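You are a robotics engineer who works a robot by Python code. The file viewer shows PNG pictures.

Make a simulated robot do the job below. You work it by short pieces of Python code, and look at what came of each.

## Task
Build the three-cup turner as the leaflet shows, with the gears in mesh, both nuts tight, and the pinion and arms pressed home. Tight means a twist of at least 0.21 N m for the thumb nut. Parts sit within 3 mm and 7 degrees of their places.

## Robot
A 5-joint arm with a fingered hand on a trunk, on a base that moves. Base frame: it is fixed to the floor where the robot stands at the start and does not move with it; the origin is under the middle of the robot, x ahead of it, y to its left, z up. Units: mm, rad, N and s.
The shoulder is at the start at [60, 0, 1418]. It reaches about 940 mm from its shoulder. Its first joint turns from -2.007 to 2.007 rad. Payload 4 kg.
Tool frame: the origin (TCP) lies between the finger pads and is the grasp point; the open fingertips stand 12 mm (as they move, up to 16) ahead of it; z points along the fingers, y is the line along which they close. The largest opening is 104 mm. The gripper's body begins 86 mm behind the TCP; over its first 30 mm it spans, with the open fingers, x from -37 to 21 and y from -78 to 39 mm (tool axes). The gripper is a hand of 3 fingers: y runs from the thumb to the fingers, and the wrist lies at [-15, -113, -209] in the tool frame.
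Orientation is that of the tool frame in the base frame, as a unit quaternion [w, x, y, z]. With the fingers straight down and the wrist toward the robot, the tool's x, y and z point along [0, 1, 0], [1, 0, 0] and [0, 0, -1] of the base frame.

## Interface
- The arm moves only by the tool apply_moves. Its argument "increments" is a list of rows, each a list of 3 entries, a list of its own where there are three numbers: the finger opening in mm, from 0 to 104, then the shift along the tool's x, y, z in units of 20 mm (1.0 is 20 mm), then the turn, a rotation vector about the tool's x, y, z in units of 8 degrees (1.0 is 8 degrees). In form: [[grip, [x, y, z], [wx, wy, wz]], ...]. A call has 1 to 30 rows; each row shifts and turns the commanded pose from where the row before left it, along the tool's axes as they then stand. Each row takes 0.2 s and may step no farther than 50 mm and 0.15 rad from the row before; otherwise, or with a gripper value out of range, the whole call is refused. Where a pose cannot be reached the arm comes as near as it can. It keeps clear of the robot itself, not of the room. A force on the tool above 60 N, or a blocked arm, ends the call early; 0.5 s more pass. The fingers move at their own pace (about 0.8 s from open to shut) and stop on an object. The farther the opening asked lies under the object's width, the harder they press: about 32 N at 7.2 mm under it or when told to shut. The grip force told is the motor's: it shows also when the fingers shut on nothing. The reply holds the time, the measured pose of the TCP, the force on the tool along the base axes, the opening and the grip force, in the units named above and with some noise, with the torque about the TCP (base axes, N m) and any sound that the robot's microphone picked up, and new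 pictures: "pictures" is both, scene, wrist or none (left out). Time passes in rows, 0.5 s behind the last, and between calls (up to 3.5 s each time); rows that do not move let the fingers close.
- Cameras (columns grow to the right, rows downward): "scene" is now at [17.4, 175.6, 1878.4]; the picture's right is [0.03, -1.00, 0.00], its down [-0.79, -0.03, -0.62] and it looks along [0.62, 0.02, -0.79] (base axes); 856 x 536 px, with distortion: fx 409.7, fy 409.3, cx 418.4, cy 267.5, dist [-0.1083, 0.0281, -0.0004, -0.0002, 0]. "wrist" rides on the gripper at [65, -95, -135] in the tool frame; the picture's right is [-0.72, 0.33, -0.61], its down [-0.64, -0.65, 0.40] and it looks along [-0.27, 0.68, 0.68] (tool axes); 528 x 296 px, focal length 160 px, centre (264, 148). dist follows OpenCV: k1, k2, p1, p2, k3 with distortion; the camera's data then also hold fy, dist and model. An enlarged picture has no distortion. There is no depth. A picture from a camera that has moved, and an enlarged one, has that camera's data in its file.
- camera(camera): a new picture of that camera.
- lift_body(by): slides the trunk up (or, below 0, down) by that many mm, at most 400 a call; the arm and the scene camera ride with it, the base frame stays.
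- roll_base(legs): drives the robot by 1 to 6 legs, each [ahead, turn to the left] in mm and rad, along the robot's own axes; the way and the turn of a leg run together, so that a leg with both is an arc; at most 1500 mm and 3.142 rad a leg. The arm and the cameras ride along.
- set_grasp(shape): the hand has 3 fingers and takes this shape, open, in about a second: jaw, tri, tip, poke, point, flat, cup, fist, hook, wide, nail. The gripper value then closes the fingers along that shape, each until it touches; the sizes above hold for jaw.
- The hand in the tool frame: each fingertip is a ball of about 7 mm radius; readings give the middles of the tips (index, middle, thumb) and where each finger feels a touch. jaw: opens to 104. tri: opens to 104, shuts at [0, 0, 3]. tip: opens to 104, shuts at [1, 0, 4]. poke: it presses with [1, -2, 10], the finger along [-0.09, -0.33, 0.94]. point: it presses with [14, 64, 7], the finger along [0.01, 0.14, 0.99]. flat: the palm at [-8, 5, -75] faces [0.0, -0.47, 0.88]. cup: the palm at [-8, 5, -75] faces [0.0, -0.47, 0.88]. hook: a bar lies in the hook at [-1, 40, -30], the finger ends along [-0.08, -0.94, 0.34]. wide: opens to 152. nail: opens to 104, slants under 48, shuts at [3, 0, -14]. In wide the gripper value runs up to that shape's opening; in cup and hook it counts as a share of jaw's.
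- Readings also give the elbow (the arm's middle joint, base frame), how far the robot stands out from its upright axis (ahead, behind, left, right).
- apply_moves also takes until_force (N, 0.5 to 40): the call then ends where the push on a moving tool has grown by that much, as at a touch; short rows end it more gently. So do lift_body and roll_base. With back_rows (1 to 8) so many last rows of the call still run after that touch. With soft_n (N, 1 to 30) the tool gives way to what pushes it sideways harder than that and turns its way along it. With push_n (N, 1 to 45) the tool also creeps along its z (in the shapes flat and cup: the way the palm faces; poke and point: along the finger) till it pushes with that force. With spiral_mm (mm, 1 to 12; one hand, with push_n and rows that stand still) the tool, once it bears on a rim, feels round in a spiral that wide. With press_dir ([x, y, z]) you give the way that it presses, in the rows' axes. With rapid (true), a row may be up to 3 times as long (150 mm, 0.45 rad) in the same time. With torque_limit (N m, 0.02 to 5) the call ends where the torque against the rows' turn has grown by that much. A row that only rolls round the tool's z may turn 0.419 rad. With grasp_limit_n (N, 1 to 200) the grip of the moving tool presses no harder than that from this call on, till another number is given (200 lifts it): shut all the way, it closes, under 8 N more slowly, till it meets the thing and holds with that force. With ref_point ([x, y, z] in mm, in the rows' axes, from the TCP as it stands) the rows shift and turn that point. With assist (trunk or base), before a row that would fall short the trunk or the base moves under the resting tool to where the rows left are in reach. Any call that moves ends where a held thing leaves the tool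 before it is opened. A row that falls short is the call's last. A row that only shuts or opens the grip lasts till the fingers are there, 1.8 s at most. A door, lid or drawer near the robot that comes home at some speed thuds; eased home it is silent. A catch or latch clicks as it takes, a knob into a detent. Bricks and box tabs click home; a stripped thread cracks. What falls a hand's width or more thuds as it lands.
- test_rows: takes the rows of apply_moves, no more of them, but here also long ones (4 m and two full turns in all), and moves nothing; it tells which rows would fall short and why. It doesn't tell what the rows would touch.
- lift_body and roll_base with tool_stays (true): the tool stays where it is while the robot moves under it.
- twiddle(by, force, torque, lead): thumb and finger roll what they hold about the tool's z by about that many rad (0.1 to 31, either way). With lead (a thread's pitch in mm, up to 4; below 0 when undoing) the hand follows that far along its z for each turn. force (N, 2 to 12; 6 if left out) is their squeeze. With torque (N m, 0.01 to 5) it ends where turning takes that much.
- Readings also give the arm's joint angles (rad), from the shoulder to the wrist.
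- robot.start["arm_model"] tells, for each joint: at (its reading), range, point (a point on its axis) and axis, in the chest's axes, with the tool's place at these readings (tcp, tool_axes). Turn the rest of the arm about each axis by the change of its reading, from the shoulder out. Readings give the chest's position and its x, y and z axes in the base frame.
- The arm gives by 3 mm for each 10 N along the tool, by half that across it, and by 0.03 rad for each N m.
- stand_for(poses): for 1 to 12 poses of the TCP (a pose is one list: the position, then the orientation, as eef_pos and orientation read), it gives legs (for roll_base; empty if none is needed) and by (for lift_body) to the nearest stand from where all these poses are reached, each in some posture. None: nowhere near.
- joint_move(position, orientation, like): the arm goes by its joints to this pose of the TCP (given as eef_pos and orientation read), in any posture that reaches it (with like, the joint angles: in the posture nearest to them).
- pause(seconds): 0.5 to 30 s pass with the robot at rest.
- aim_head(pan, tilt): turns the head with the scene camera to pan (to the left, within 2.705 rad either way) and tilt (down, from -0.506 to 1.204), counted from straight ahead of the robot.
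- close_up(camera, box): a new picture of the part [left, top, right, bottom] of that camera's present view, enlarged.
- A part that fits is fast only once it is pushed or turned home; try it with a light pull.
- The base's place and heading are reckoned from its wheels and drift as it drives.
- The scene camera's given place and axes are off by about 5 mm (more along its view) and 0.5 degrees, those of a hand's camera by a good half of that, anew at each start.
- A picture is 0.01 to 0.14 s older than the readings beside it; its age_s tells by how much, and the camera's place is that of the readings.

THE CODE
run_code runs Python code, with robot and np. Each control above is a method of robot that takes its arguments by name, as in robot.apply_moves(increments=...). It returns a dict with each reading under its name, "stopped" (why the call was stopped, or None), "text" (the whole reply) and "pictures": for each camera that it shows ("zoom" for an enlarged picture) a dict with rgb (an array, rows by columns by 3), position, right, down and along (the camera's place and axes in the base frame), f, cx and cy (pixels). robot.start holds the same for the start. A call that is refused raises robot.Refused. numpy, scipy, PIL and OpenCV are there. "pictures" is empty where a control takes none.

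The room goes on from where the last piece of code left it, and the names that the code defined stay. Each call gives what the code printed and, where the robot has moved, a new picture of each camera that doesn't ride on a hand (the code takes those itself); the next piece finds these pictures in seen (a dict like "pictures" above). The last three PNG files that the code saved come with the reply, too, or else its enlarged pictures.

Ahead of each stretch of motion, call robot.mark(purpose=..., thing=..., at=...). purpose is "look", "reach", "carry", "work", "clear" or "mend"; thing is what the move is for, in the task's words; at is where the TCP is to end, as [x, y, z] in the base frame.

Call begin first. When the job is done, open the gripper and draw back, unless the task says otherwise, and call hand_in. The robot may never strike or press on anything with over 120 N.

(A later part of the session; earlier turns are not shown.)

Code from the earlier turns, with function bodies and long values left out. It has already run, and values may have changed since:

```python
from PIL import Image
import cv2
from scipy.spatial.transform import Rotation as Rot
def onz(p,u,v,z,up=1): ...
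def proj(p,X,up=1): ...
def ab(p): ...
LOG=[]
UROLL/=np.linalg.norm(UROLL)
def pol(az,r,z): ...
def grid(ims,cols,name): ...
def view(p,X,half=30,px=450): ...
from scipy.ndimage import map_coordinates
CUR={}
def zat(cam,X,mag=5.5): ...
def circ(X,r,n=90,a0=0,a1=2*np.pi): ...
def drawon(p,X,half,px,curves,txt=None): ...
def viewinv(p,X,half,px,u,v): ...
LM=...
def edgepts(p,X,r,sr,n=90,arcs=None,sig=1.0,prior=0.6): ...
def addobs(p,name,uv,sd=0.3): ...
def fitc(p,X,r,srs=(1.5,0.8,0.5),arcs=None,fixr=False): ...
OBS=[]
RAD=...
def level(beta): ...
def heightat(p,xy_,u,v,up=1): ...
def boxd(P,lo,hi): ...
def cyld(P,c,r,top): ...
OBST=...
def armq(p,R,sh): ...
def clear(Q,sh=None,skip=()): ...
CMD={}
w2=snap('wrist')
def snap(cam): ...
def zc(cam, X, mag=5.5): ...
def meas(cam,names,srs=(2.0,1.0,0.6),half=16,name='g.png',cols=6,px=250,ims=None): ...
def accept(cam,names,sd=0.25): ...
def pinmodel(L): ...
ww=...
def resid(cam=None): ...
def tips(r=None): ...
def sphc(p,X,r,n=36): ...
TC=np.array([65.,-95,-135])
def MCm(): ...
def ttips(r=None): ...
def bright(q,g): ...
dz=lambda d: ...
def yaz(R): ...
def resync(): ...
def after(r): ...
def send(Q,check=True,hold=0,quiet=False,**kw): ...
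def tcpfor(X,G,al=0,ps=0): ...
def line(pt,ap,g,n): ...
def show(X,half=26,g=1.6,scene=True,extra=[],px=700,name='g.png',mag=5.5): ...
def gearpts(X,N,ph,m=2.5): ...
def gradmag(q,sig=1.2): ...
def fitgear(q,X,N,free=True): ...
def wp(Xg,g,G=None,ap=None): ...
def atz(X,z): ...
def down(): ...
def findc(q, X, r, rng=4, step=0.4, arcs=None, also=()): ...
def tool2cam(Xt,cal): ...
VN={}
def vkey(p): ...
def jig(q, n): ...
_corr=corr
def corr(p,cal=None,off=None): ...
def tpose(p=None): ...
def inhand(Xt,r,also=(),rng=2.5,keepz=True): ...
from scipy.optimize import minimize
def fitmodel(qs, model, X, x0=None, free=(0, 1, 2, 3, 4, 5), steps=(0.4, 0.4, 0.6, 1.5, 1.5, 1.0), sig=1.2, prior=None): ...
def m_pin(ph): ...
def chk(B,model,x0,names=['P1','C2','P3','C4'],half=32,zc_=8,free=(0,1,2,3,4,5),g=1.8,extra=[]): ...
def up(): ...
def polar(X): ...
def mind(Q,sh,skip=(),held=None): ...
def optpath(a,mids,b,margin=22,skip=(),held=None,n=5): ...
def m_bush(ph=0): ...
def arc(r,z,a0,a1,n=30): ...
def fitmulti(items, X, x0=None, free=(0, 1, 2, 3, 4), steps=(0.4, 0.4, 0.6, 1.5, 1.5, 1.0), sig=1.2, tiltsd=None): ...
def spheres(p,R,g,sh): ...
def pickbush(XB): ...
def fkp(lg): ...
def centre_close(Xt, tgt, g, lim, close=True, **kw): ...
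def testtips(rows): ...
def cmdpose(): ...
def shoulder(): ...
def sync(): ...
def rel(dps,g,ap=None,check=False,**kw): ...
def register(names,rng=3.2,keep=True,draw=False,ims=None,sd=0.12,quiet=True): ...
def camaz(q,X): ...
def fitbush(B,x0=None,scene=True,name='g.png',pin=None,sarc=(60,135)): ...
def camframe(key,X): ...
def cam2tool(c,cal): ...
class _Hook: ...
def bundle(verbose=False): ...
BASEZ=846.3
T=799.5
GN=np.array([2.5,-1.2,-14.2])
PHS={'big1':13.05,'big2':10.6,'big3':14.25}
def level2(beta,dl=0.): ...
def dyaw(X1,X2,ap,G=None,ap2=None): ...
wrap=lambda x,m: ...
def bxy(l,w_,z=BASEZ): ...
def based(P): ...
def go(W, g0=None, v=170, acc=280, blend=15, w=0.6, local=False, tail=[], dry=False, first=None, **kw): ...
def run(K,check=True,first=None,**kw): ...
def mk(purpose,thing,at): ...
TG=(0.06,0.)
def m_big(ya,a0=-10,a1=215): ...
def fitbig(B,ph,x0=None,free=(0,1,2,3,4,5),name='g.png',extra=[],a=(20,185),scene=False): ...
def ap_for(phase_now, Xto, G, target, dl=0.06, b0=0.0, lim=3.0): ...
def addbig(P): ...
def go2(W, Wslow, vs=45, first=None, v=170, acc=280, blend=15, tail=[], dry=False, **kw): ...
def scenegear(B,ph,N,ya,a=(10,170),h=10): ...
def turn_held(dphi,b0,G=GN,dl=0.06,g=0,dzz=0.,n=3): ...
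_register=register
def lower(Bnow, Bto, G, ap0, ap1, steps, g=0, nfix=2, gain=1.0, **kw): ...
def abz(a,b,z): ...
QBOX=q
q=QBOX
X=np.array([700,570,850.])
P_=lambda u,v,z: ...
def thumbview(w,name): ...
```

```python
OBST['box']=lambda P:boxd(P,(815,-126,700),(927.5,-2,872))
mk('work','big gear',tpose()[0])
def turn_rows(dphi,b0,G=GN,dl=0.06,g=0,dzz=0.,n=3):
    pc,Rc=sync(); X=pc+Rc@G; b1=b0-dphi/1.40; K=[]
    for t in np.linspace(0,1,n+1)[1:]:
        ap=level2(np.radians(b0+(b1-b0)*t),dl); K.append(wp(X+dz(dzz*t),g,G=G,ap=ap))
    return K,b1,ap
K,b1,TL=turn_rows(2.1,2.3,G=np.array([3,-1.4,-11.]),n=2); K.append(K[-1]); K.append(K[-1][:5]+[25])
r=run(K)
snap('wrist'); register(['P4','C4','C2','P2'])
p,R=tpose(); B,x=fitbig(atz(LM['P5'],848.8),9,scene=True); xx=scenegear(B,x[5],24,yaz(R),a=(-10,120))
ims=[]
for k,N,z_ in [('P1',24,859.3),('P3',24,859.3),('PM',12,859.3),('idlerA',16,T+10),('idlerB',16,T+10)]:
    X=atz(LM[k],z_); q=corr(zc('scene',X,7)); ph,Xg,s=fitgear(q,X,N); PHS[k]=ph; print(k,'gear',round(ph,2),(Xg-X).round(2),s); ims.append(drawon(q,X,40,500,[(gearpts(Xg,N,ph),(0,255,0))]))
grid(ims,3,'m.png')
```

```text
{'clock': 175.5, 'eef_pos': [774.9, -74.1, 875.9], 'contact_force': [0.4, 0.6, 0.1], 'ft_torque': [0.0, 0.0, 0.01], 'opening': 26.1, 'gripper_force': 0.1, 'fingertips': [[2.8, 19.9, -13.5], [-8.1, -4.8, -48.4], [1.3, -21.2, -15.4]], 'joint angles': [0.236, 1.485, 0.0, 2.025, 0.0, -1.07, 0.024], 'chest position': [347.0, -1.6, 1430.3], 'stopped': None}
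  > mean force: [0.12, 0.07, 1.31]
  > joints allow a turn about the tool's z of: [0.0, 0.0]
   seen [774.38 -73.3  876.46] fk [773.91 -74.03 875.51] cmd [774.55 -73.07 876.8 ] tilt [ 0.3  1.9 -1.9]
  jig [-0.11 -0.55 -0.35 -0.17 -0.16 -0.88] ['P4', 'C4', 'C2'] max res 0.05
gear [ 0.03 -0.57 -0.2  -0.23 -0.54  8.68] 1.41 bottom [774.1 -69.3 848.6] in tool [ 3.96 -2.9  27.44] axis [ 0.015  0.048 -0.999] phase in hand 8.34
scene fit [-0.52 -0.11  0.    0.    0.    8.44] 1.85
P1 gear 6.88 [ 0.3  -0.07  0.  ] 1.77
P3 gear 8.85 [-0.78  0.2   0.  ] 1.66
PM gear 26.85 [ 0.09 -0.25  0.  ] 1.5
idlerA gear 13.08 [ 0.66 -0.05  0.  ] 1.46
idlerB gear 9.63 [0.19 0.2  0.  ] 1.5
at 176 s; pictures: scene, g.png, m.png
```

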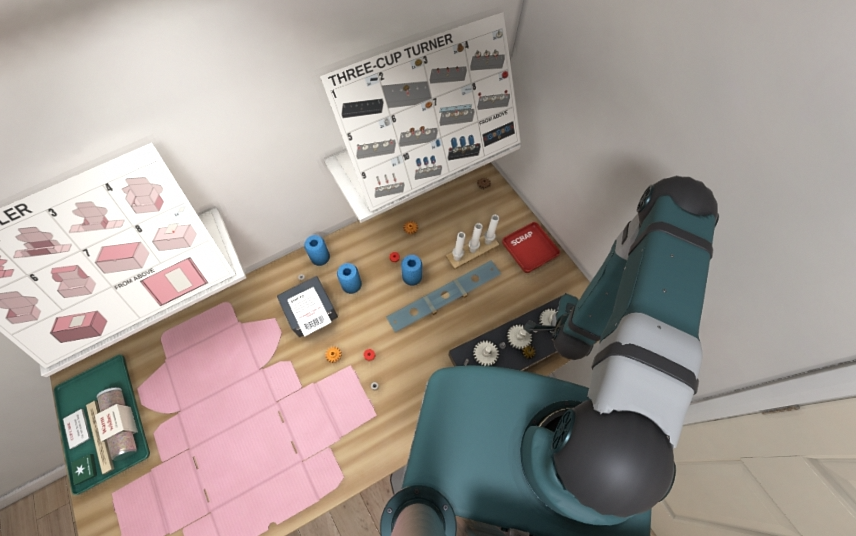

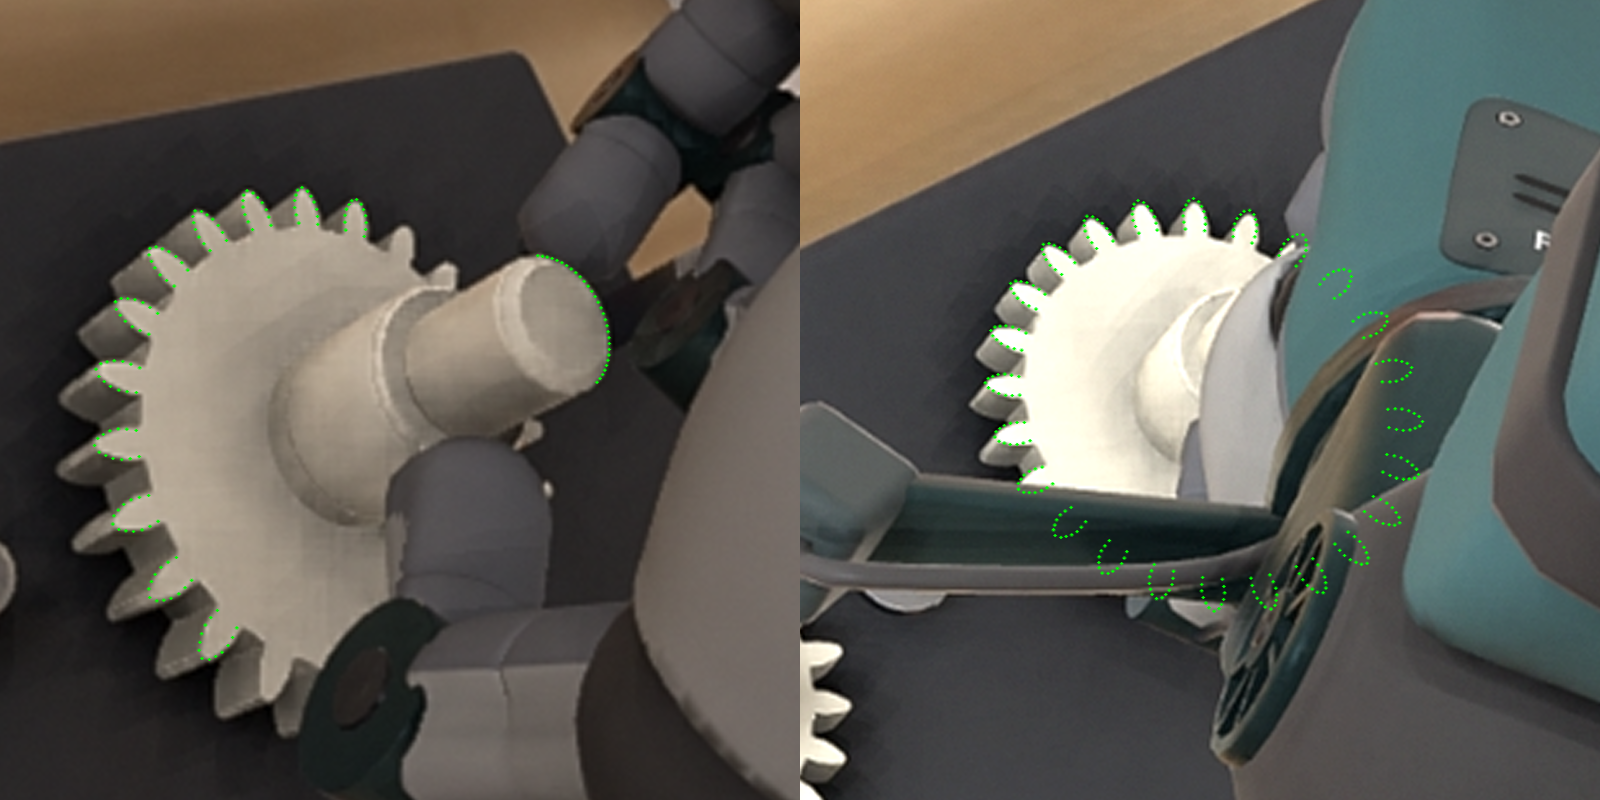

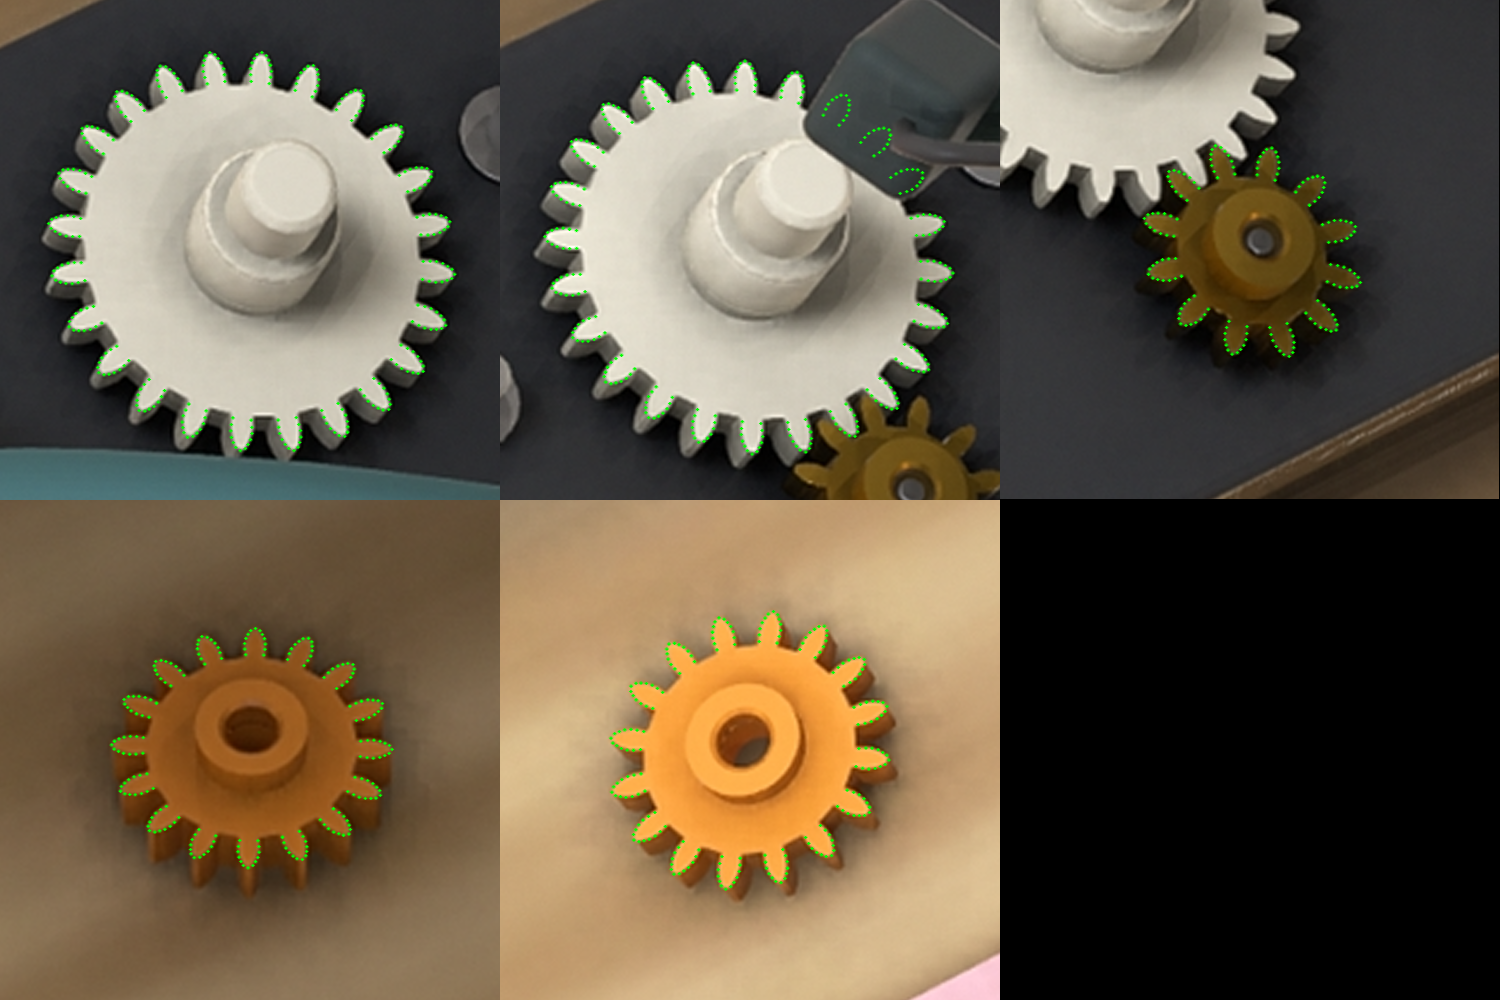

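```python
addbig('P5'); PHS['P5']=8.55
OBST['plate']=lambda P:boxd(P,(705,-580,700),(755,-220,822))
for k in ['nutA','nutB','idlerA','idlerB','spacerA']: OBST[k]=lambda Q,c=LM[k].copy(),r_={'n':16,'i':22.5,'s':9}[k[0]]:cyld(Q,c,r_,c[2]+0.7)
p0=cmdpose()[0]; XS=atz(LM['spacerB'],T+13.5)
W=[list(p0+[0,0,36])+list(TL)+[28],wp(np.array([755,70,930]),30,ap=TG),wp(np.array([600,275,895]),30,ap=TG),wp(atz(XS,865),30,ap=TG),wp(atz(XS,830),30,ap=TG)]
Q=go2(W,wp(XS,29,ap=TG),vs=30,v=210,acc=320,dry=True); print(dict(zip(OBST,mind(Q[2:],shoulder()).min(0).round(0))))
mk('reach','spacer',wp(XS,30,ap=TG))
r=go2(W,wp(XS,29,ap=TG),vs=30,v=210,acc=320); TL=TG
snap('wrist'); register(['nutB','idlerB','foam2','foam1'],quiet=False,draw=True)
q=corr(zc('wrist',LM['spacerB']-dz(8),5)); Xt,r_,e=findc(q,LM['spacerB'],9); print((Xt-LM['spacerB']).round(2),r_,e)
p,R=tpose(); print('axis in tool',(R.T@(atz(Xt,T+13.5)-p)).round(2))
grid([drawon(bright(q,1.3),Xt-dz(8),24,800,[(circ(Xt,r_),(0,255,0)),(circ(atz(Xt,T),9),(255,0,0)),(circ(Xt,4.5),(255,0,255))])],1,'g.png')
```

```text
22 ({'table': (28.6, 21, 15), 'P0': (37.3, 9, 20), 'P6': (29.7, 0, 1), 'base': (40.5, 0, 15), 'gP3': (28.7, 3, 20), 'gP1': (30.0, 7, 20), 'gP5': (2.8, 0, 15), 'nutB': (40.4, 21, 3)}, 382, 487)
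every row is in reach
{'shelf': np.float64(248.0), 'leaflet': np.float64(209.0), 'mshelf': np.float64(296.0), 'wall': np.float64(395.0), 'arm1': np.float64(150.0), 'arm2': np.float64(162.0), 'arm3': np.float64(181.0), 'foam1': np.float64(314.0), 'foam2': np.float64(185.0), 'foam3': np.float64(136.0), 'table': np.float64(29.0), 'P0': np.float64(37.0), 'P6': np.float64(65.0), 'box': np.float64(159.0), 'pinion': np.float64(69.0), 'base': np.float64(55.0), 'gP3': np.float64(29.0), 'gP1': np.float64(30.0), 'gP5': np.float64(26.0), 'plate': np.float64(90.0), 'nutA': np.float64(245.0), 'nutB': np.float64(40.0), 'idlerA': np.float64(314.0), 'idlerB': np.float64(66.0), 'spacerA': np.float64(314.0)}
22 ({'table': (28.6, 21, 15), 'P0': (37.3, 9, 20), 'P6': (29.7, 0, 1), 'base': (40.5, 0, 15), 'gP3': (28.7, 3, 20), 'gP1': (30.0, 7, 20), 'gP5': (2.8, 0, 15), 'nutB': (40.4, 21, 3)}, 382, 487)
{'clock': 180.3, 'eef_pos': [508.9, 341.2, 799.1], 'contact_force': [0.5, 0.0, -0.4], 'ft_torque': [0.0, -0.02, 0.0], 'opening': 29.7, 'gripper_force': 0.0, 'fingertips': [[1.2, 21.7, -14.3], [-8.2, -4.3, -46.7], [1.9, -23.2, -15.0]], 'joint angles': [-1.241, 1.719, 0.0, 1.81, 0.0, -1.094, 0.002], 'chest position': [346.9, -1.4, 1430.3], 'stopped': None}
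  > joints allow a turn about the tool's z of: [0.0, 0.0]
   seen [507.85 341.89 798.85] fk [508.41 340.62 798.87] cmd [508.1 341.4 798.9] tilt [ 0.5  0.3 -3.4]
  nutB [-2.4   3.16] r 4.18 e 0.09 
  idlerB [-0.77  0.45] r 9.01 e 0.05 
  foam2 [-0.76  3.43] r 11.07 e 0.11 
  foam1 [2.86 3.37] r 10.79 e 0.12 REJECT
  jig [-2.39 -6.56  4.08 -2.62 12.47  4.44] ['nutB', 'idlerB', 'foam2'] max res 0.34
[ 0.75 -2.84  0.  ] 9.274812287465878 0.05441833898648863
axis in tool [  0.34   2.68 -10.02]
at 180 s; pictures: scene, reg.png, g.png
```

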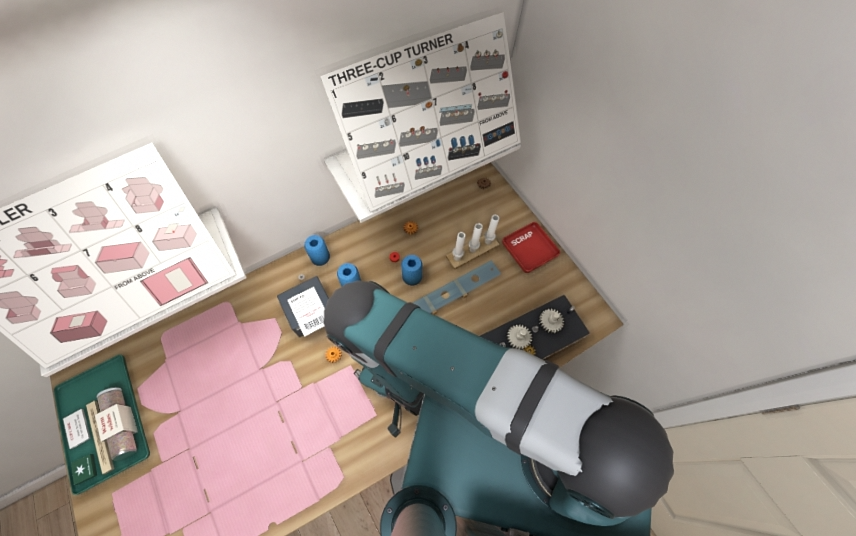

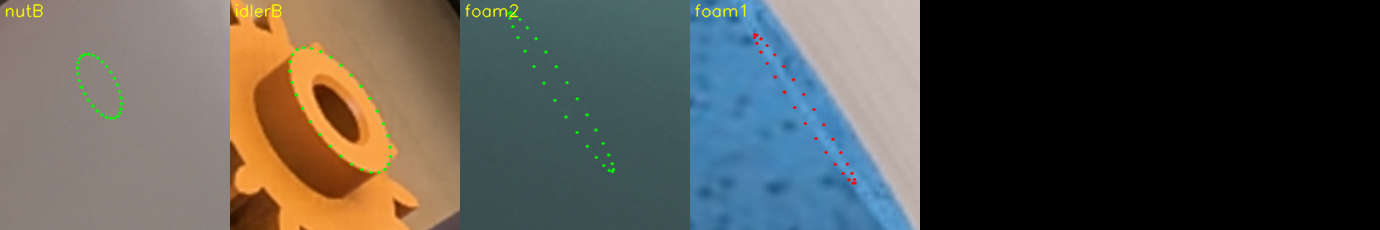

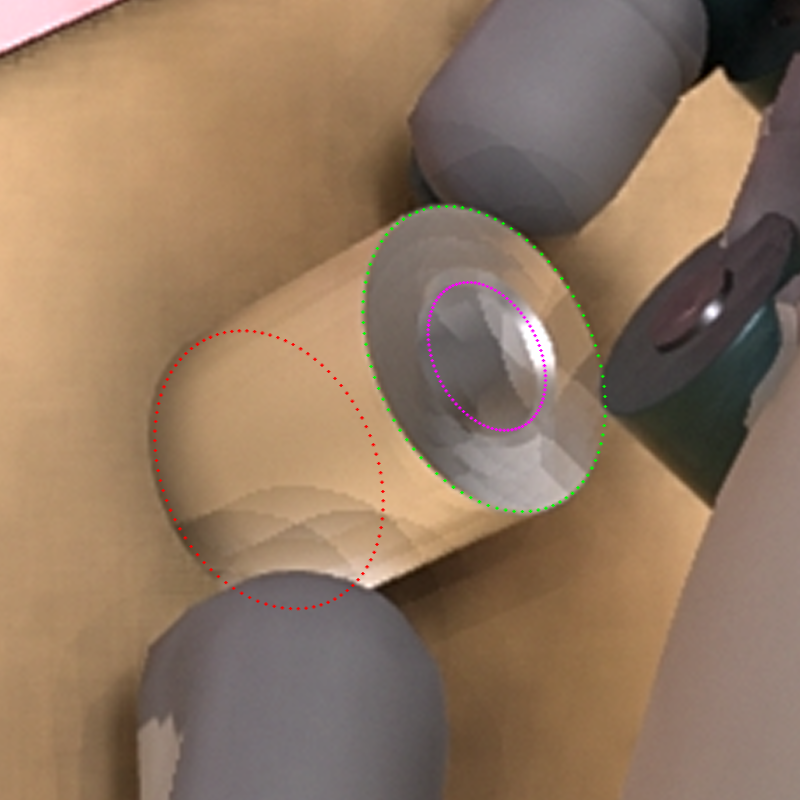

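```python
del OBS[-3:]
HM=np.zeros((296,528),np.uint8)
cv2.fillPoly(HM,[np.array([(241,218),(251,186),(276,184),(264,160),(286,128),(318,108),(380,118),(465,146),(528,138),(528,296),(440,296),(385,262),(355,228),(345,206),(300,240),(250,234)],np.int32)],1)
def hidden(k):
    w=corr(CUR['wrist']); P=circ(LM[k],RAD[k],24)
    if np.dot(LM[k]-w['position'],w['along'])<=20: return 1.
    uv=np.round(proj(w,P)).astype(int); out=(uv[:,0]<0)|(uv[:,0]>527)|(uv[:,1]<0)|(uv[:,1]>295); uv=np.clip(uv,0,[527,295])
    return float(np.mean(out|(HM[uv[:,1],uv[:,0]]>0)))
def register(names,rng=2.8,draw=False,quiet=True,maxhid=0.3,**kw):
    w=CUR['wrist']; VN.pop(vkey(w),None); good=[]
    for k in names:
        d=LM[k]-corr(w)['position']
        if hidden(k)<=maxhid and -d[2]/np.linalg.norm(d)>0.3: good.append(k)
    return _register(good,rng=rng,keep=False,draw=draw,quiet=quiet,**kw)
def m_cyl(r,h,ya,rin=None):
    return lambda ph:np.vstack([arc(r,h,0,350,60),arc(r,0,ya+50,ya+170,30)]+([arc(rin,h,0,350,30)] if rin else []))
def fitcyl(B,r,h,free=(0,1,3,4),extra=[],scene=True,mag=5,half=24,g=1.3,name='g.png',rin=None):
    p,R=tpose(); ya=yaz(R); q=corr(zc('wrist',B+dz(h/2),mag)); x,P,s=fitmulti([(q,m_cyl(r,h,ya,rin))],B,None,free=free,tiltsd=8)
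    Bn=B+x[:3]; M=Rot.from_rotvec(np.radians([x[3],x[4],0])).as_matrix(); print('part',x.round(2),round(s,2),'bottom',Bn.round(2),'in tool',(R.T@(Bn-p)).round(2),'axis',(R.T@M[:,2]).round(3))
    ims=[drawon(bright(q,g),B+dz(h/2),half,750,[(P[0],(0,255,0))]+extra)]
    if scene:
        snap('scene'); qs=corr(zc('scene',B+dz(h/2),7)); ims.append(drawon(bright(qs,g),B+dz(h/2),half*1.3,750,[(Bn+np.vstack([arc(r,h,0,350,40),arc(r,0,0,350,40)])@M.T,(0,255,0))]+extra))
    grid(ims,2,name); return Bn,x,M[:,2]
snap('wrist'); register(['nutB','idlerB','foam2','foam1'],quiet=False)
B,x,ax=fitcyl(atz(LM['spacerB'],T),9,21,free=(0,1,2)); p,R=tpose(); print('axis in tool',(R.T@(B+dz(13.5)-p)).round(2))
```

```text
idlerB [-0.76  0.45] r 9.01 e 0.04 
  jig [ 0.66 -0.45  0.02  0.01 -0.01 -0.58] ['idlerB'] max res 0.01
part [ 1.76  1.66 -1.87  0.    0.    0.  ] 1.12 bottom [506.83 341.92 797.63] in tool [ 1.74 -0.16  1.24] axis [ 0.     0.06  -0.998]
axis in tool [  1.74   0.66 -12.24]
at 180 s; pictures: g.png
```

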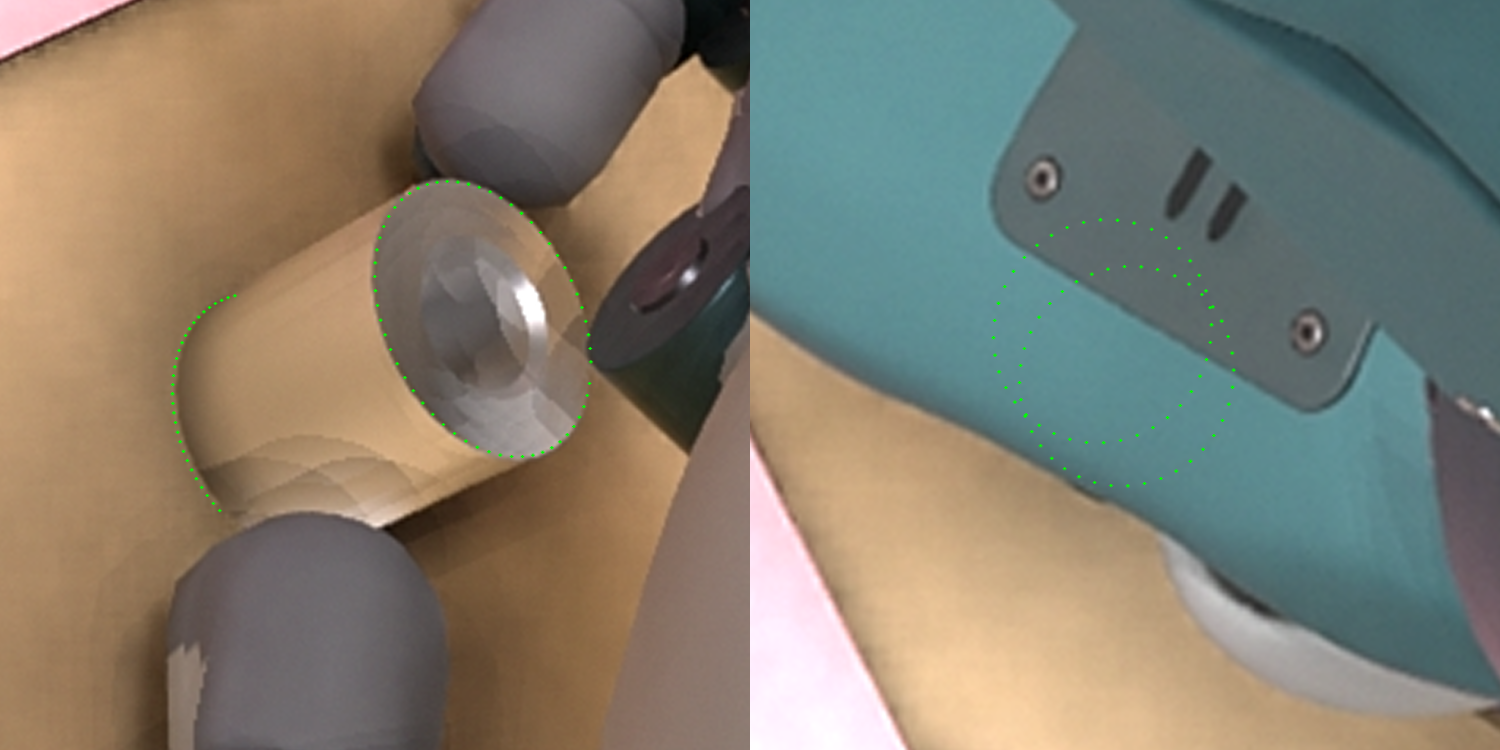

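```python
B,x,ax=fitcyl(atz(LM['spacerB'],T),9,21,free=(0,1),scene=False); p,R=tpose(); print('axis in tool',(R.T@(B+dz(13.5)-p)).round(2))
r=rel([[0,0,0]],[0],grasp_limit_n=10)
snap('wrist'); register(['idlerB']); B,x,ax=fitcyl(B,9,21,scene=False); p,R=tpose(); GB=R.T@(B-p)
```

```text
part [0.12 0.31 0.   0.   0.   0.  ] 1.07 bottom [505.2  340.58 799.5 ] in tool [ 2.84 -1.84 -0.74] axis [ 0.     0.06  -0.998]
axis in tool [  2.84  -1.03 -14.22]
{'clock': 181.8, 'eef_pos': [509.0, 341.5, 799.2], 'contact_force': [-0.8, 0.3, 0.7], 'ft_torque': [0.0, 0.0, -0.01], 'opening': 11.6, 'gripper_force': 10.2, 'fingertips': [[3.4, 12.1, -12.0], [-8.9, -4.8, -53.6], [1.7, -15.4, -15.2]], 'joint angles': [-1.241, 1.719, 0.0, 1.81, 0.0, -1.094, 0.002], 'chest position': [346.9, -1.4, 1430.3], 'stopped': None}
  > mean force: [-0.06, 0.09, 0.12]
  > touch: [[1.7, 7.7, -11.0], -, [1.5, -10.3, -12.5]]
  > joints allow a turn about the tool's z of: [0.0, 0.0]
  jig [ 0.57 -0.37  0.05  0.03 -0.02 -0.49] ['idlerB'] max res 0.01
part [ 0.16  0.09  0.    0.24 -1.28  0.  ] 0.86 bottom [505.36 340.67 799.5 ] in tool [ 2.53 -2.03 -0.66] axis [ 0.02   0.05  -0.999]
at 182 s; pictures: scene, g.png
```

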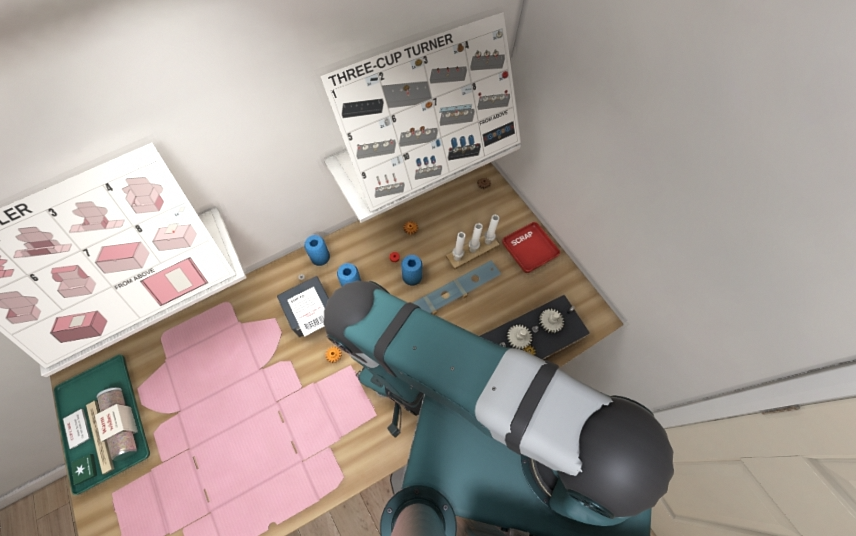

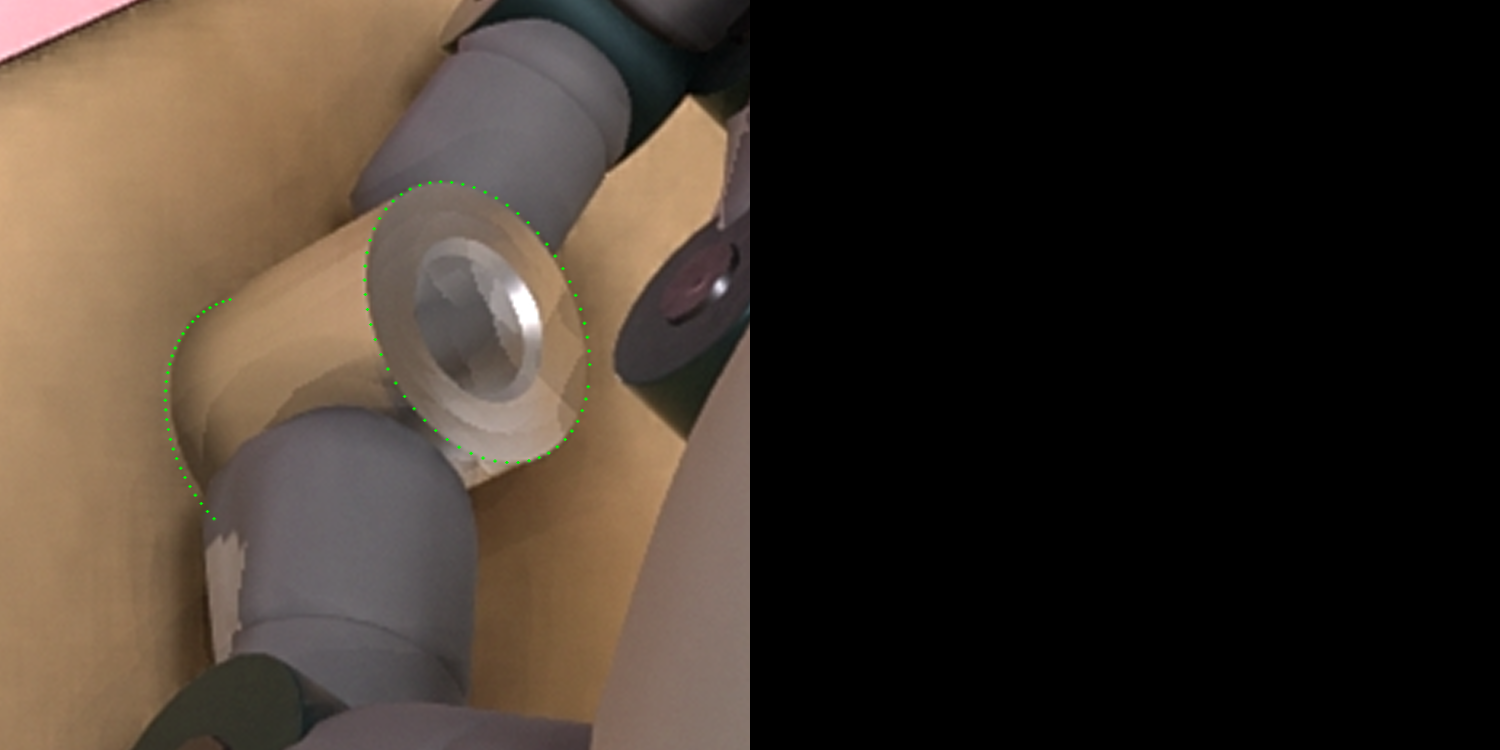

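```python
GB=np.array([2.55,-2.0,-0.7]); H=atz(LM['P0'],892)
W=[wp(atz(B,825),0,G=GB,ap=TG),wp(np.array([565,235,878]),0,G=GB,ap=TG),wp(H+[-6,16,14],0,G=GB,ap=TG),wp(H+[0,0,7],0,G=GB,ap=TG)]
HG=[list(GB+[0,0,-8])+[11]]
Q=go2(W,wp(H,0,G=GB,ap=TG),vs=22,dry=True,blend=10); print({k:v for k,v in zip(OBST,mind(Q[1:],shoulder(),held=HG).min(0).round(0)) if v<50})
mk('carry','spacer',wp(atz(H,BASEZ),0,G=GB,ap=TG))
r=go2(W,wp(H,0,G=GB,ap=TG),vs=22,blend=10)
snap('wrist'); register(['nutB','idlerB','P2','C2','foam3','hole1','P0'],quiet=False,draw=True)
p,R=tpose(); B,x,ax=fitcyl(p+R@GB,9,21,extra=[(circ(LM['P0'],3.9),(255,0,255)),(circ(atz(LM['P0'],865),3.9),(255,0,255))],half=34,mag=4); print(B-LM['P0'])
Image.fromarray(CUR['wrist']['rgb']).resize((1056,592),Image.LANCZOS).save('w.png')
```

```text
15 ({'table': (34.4, 0, 15), 'P0': (10.4, 14, 15), 'gP1': (42.1, 14, 0)}, 346, 483)
every row is in reach
{'table': np.float64(42.0), 'P0': np.float64(3.0), 'base': np.float64(43.0), 'gP1': np.float64(37.0)}
15 ({'table': (34.4, 0, 15), 'P0': (10.4, 14, 15), 'gP1': (42.1, 14, 0)}, 346, 483)
{'clock': 185.2, 'eef_pos': [612.4, 128.2, 891.0], 'contact_force': [0.2, -0.1, 0.3], 'ft_torque': [0.0, -0.03, -0.01], 'opening': 11.0, 'gripper_force': 10.4, 'fingertips': [[3.4, 12.1, -12.0], [-7.3, -3.7, -58.5], [1.7, -15.4, -15.2]], 'joint angles': [-0.499, 1.627, 0.0, 2.285, 0.0, -1.471, -0.003], 'chest position': [347.0, -1.6, 1430.3], 'stopped': None}
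  > touch: [[1.9, 7.2, -10.8], -, [1.9, -9.3, -12.0]]
  > joints allow a turn about the tool's z of: [0.0, 0.0]
   seen [611.54 127.56 891.43] fk [611.76 126.56 890.71] cmd [612.11 128.63 891.42] tilt [-3.6  2.  -1.3]
  nutB [-0.29  0.36] r 4.27 e 0.09 
  foam3 [1.34 0.8 ] r 10.45 e 0.18 REJECT
  hole1 [-3.1  -1.59] r 11.78 e 0.03 
  P0 [0.77 1.98] r 3.63 e 0.07 
  jig [ -0.62  -1.98  -0.23   8.26 -15.78   4.91] ['nutB', 'hole1', 'P0'] max res 0.31
part [ 0.13  0.28  0.    1.62 -4.34  0.  ] 1.16 bottom [608.46 127.21 891.35] in tool [ 2.73 -1.75 -0.68] axis [ 0.009 -0.006 -1.   ]
[-0.637 -2.673  6.207]
at 185 s; pictures: scene, reg.png, g.png, w.png
```

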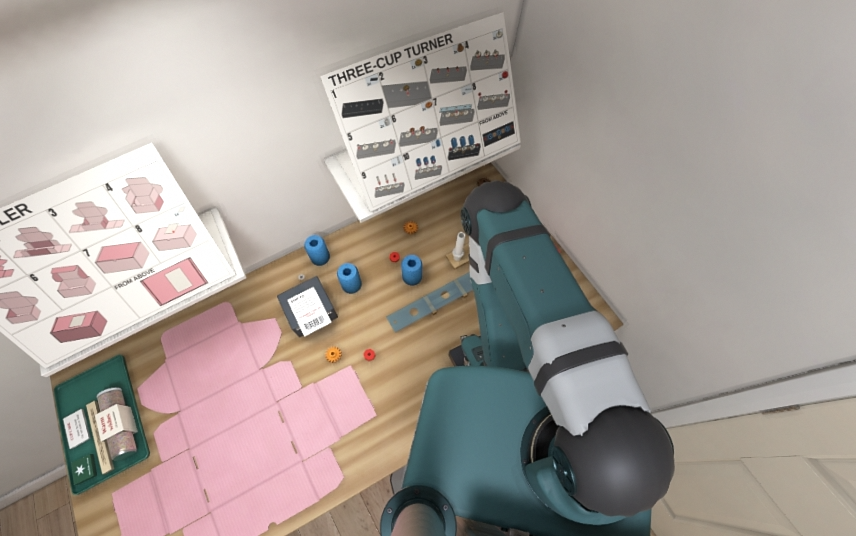

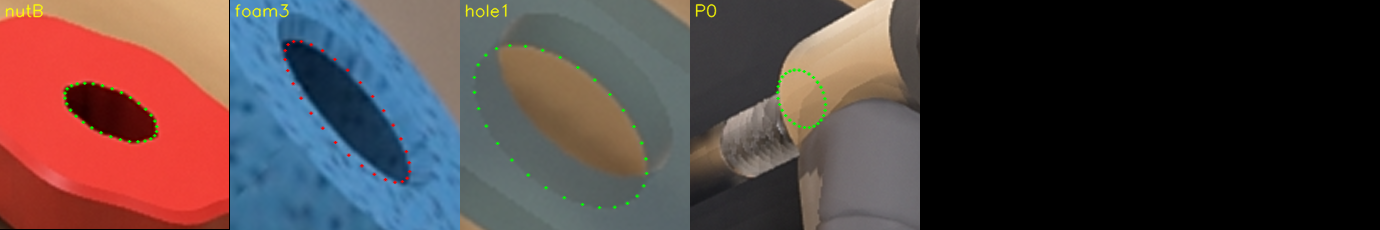

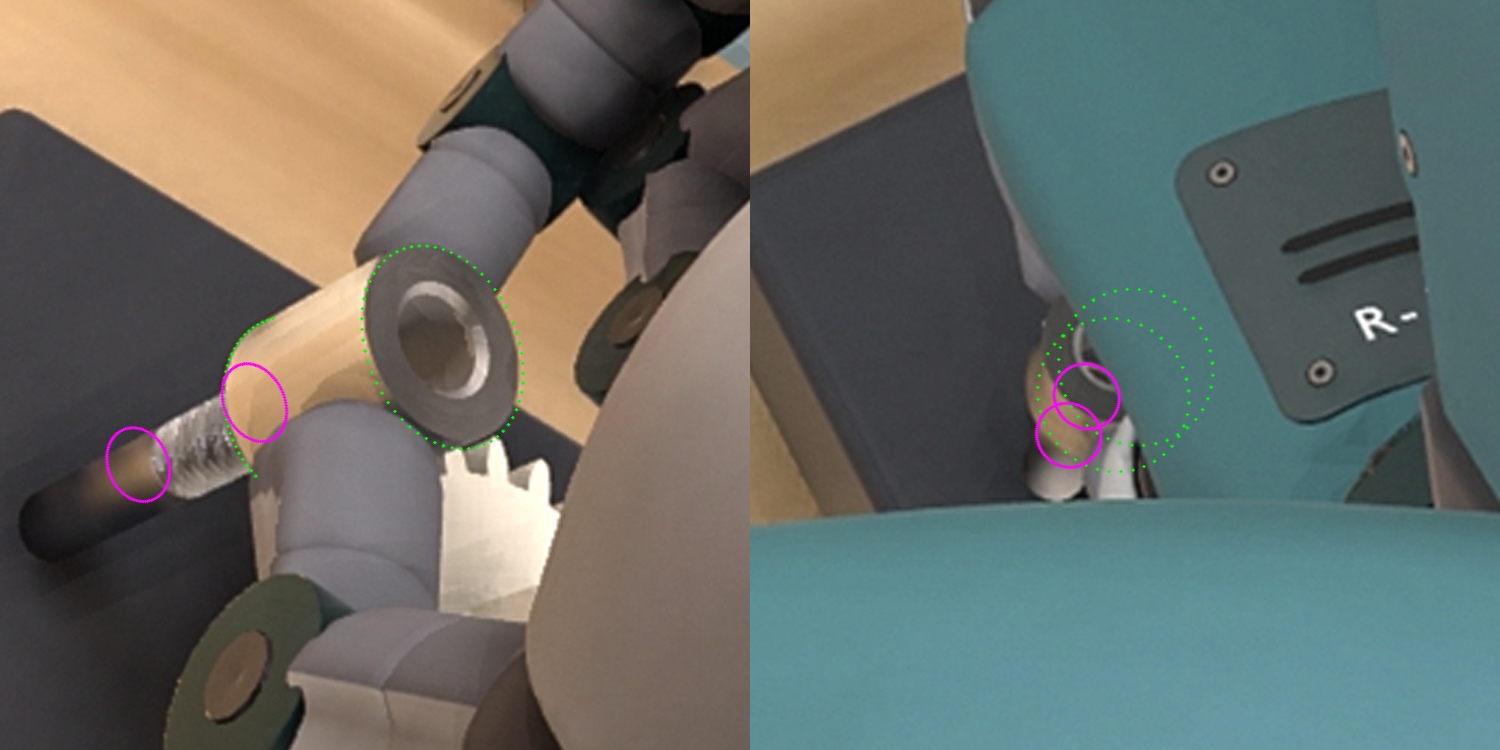

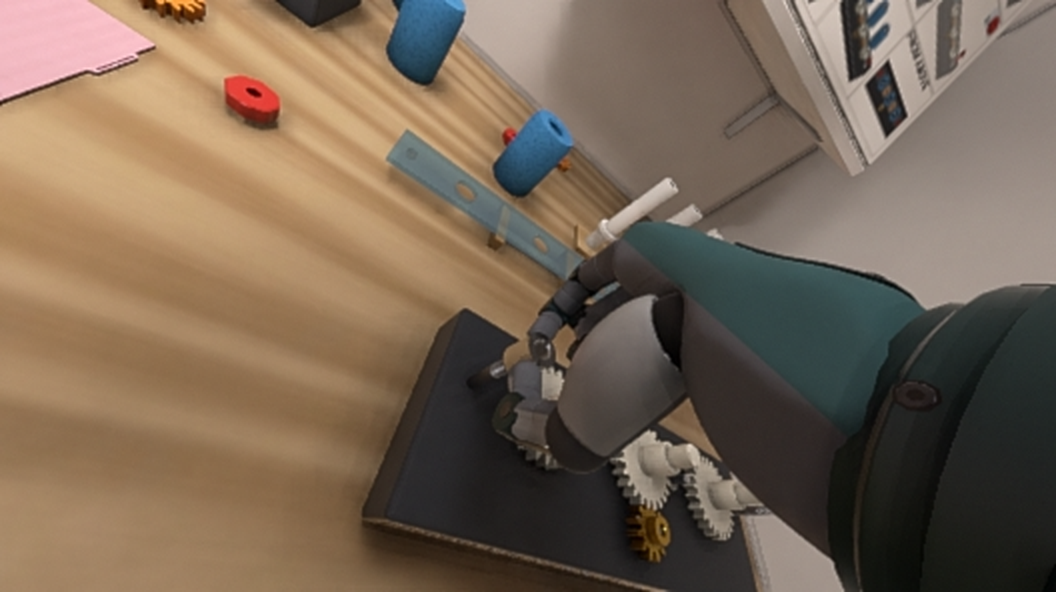

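```python
def visible(P,w=None):
    w=corr(CUR['wrist']) if w is None else w; uv=np.round(proj(w,P)).astype(int); ok=(uv[:,0]>1)&(uv[:,0]<526)&(uv[:,1]>1)&(uv[:,1]<294); uv=np.clip(uv,0,[527,295])
    return P[ok&(HM[uv[:,1],uv[:,0]]==0)]
def sides(X,r,z0,z1,cam=None,n=15):
    c=(corr(CUR['wrist']) if cam is None else cam)['position']; d=c[:2]-X[:2]; a=np.arctan2(d[1],d[0]); e=np.arccos(r/np.linalg.norm(d))
    return np.array([[X[0]+r*np.cos(a+s*e),X[1]+r*np.sin(a+s*e),z] for s in(-1,1) for z in np.linspace(z0,z1,n)])
def foot(X,r,z,n=20,span=80):
    a=camaz(corr(CUR['wrist']),X); return atz(X,0)+arc(r,z,a-span,a+span,n)
def regm(models,name='reg.png',tries=10,draw=True,mag=4.5):
    # models: point sets on edges of known things; all are fitted at once by the view's pose
    w=CUR['wrist']; VN.pop(vkey(w),None); it=[]
    for P in models:
        if len(P)<6: continue
        c=P.mean(0); uv=proj(corr(w),P); m=min(5.5,148/(np.ptp(uv[:,1])/2+8),264/(np.ptp(uv[:,0])/2+8)); z=zc('wrist',c,max(m,1.01))
        if z is None: continue
        q=_corr(z); G=gradmag(q,1.3); G=G/np.percentile(G,97); it.append((z,q,np.minimum(G,1.5),P))
    sd=np.array([1,1,1,2.5,2.5,2.5])
    def parts(n):
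        o=[]
        for z,q,G,P in it:
            uv=proj(jig(q,n),P); o.append(map_coordinates(G,[uv[:,1],uv[:,0]],order=1,cval=0).mean())
        return np.array(o)
    f=lambda y:-parts(y*sd).sum()+0.012*np.sum(y*y)
    rs=np.random.RandomState(0); C=np.vstack([np.zeros(6),rs.randn(500,6)*[1,1,.8,.5,.5,.5]]); C=C[np.argsort([f(c) for c in C])[:tries]]; best=None
    for y in C:
        s=minimize(f,y,method='Nelder-Mead',options={'initial_simplex':np.vstack([y,y+0.3*np.eye(6)]),'xatol':0.01,'fatol':1e-4,'maxiter':700})
        if best is None or s.fun<best.fun: best=s
    n=best.x*sd; VN[vkey(w)]=n; print('  jig',n.round(2),parts(n).round(2)); CMD['p'],CMD['R']=tpose()
    if draw: grid([drawon(bright(corr(z),1.5),P.mean(0),max(10,0.75*np.linalg.norm(np.ptp(P,axis=0))),380,[(P,(0,255,0))]) for z,q,G,P in it],4,name)
M_pin=lambda:visible(gearpts(atz(LM['PM'],859.3),12,PHS['PM']))
M_big=lambda k:visible(gearpts(atz(LM[k],858.9),24,PHS[k]))
M_stud=lambda k,z1=868:np.vstack([sides(LM[k],4,BASEZ+2,z1),foot(LM[k],4,BASEZ)])
M_lm=lambda k:visible(circ(LM[k],RAD[k],40))
regm([M_stud('P0',876),M_pin(),M_lm('nutB'),M_big('P3')])
p,R=tpose(); B,x,ax=fitcyl(p+R@GB,9,21,extra=[(circ(LM['P0'],3.9),(255,0,255)),(circ(atz(LM['P0'],865),3.9),(255,0,255)),(circ(atz(LM['P0'],BASEZ),3.9),(255,0,255))],half=34,mag=4); print(B-LM['P0'],p)
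```

```text
jig [ 0.24  0.05 -0.21 -0.37 -1.85  0.93] [0.68 0.88 1.5  0.97]
part [ 0.13  0.27  0.    1.07 -3.6   0.  ] 1.16 bottom [608.95 129.12 891.78] in tool [ 2.73 -1.76 -0.69] axis [ 0.01  -0.006 -1.   ]
[-0.144 -0.763  6.638] [611.838 127.588 891.208]
at 185 s; pictures: reg.png, g.png
```

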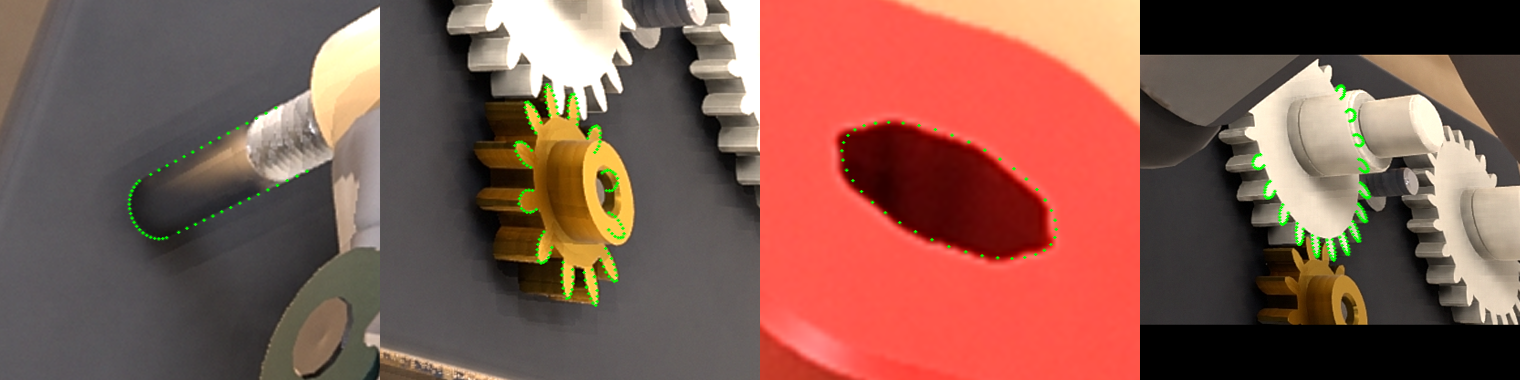

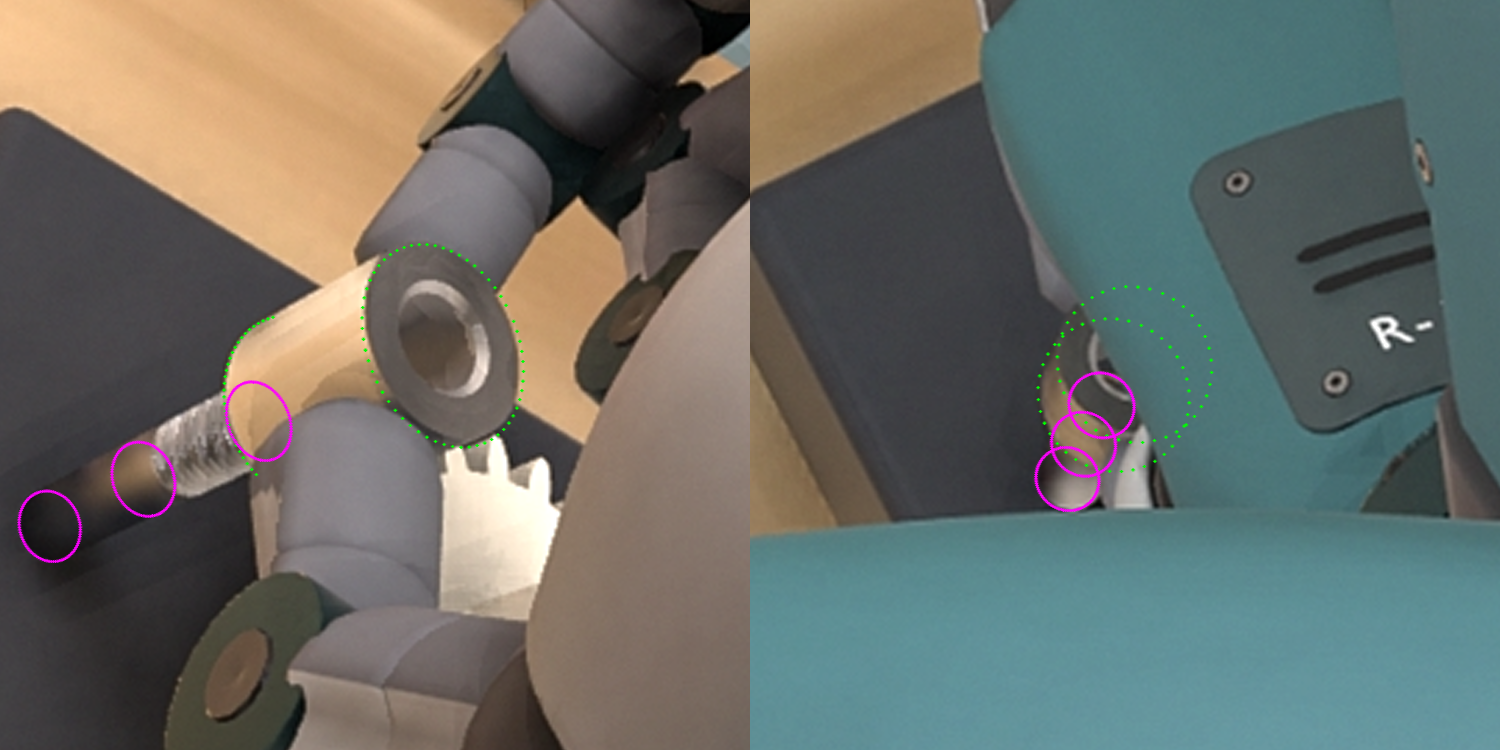

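```python
r=lower(B,LM['P0'],GB,TG,TG,[2.2,2.0]+[1.5]*4+[3,4,4,4,4,4,4,3,2.5,2,1.5,1.5],gain=0.6,until_force=6)
snap('wrist'); regm([M_pin(),M_lm('nutB'),M_big('P3')])
p,R=tpose(); B,x,ax=fitcyl(p+R@GB,9,21,extra=[(circ(LM['P0'],3.9),(255,0,255)),(circ(atz(LM['P0'],BASEZ),9),(255,0,255))],half=34,mag=4); print(B-atz(LM['P0'],BASEZ),p)
```

```text
{'clock': 189.2, 'eef_pos': [612.8, 128.2, 845.5], 'contact_force': [1.1, -0.8, 4.4], 'ft_torque': [0.03, 0.01, -0.04], 'opening': 11.7, 'gripper_force': 9.7, 'fingertips': [[4.1, 12.0, -13.8], [-7.3, -3.7, -58.5], [1.7, -15.4, -15.2]], 'joint angles': [-0.503, 1.745, 0.0, 2.133, 0.0, -1.438, -0.002], 'chest position': [347.2, -1.7, 1430.4], 'stopped': None}
  > touch: [[2.5, 8.2, -9.9], -, [3.4, -9.7, -12.5]]
  > joints allow a turn about the tool's z of: [0.0, 0.0]
   seen [611.67 127.18 845.58] fk [612.15 127.8  844.36] cmd [612.77 128.38 843.76] tilt [-4.8  3.3  1.5]
  jig [ 0.11  1.41 -0.64  2.2  -0.82 -0.18] [0.87 1.5  1.13]
part [ 0.85  0.63  0.    0.18 -2.16  0.  ] 0.88 bottom [609.63 130.52 845.45] in tool [ 2.7  -0.96 -0.64] axis [ 0.014  0.022 -1.   ]
[ 0.538  0.638 -0.852] [611.797 128.631 844.865]
at 189 s; pictures: scene, reg.png, g.png
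```

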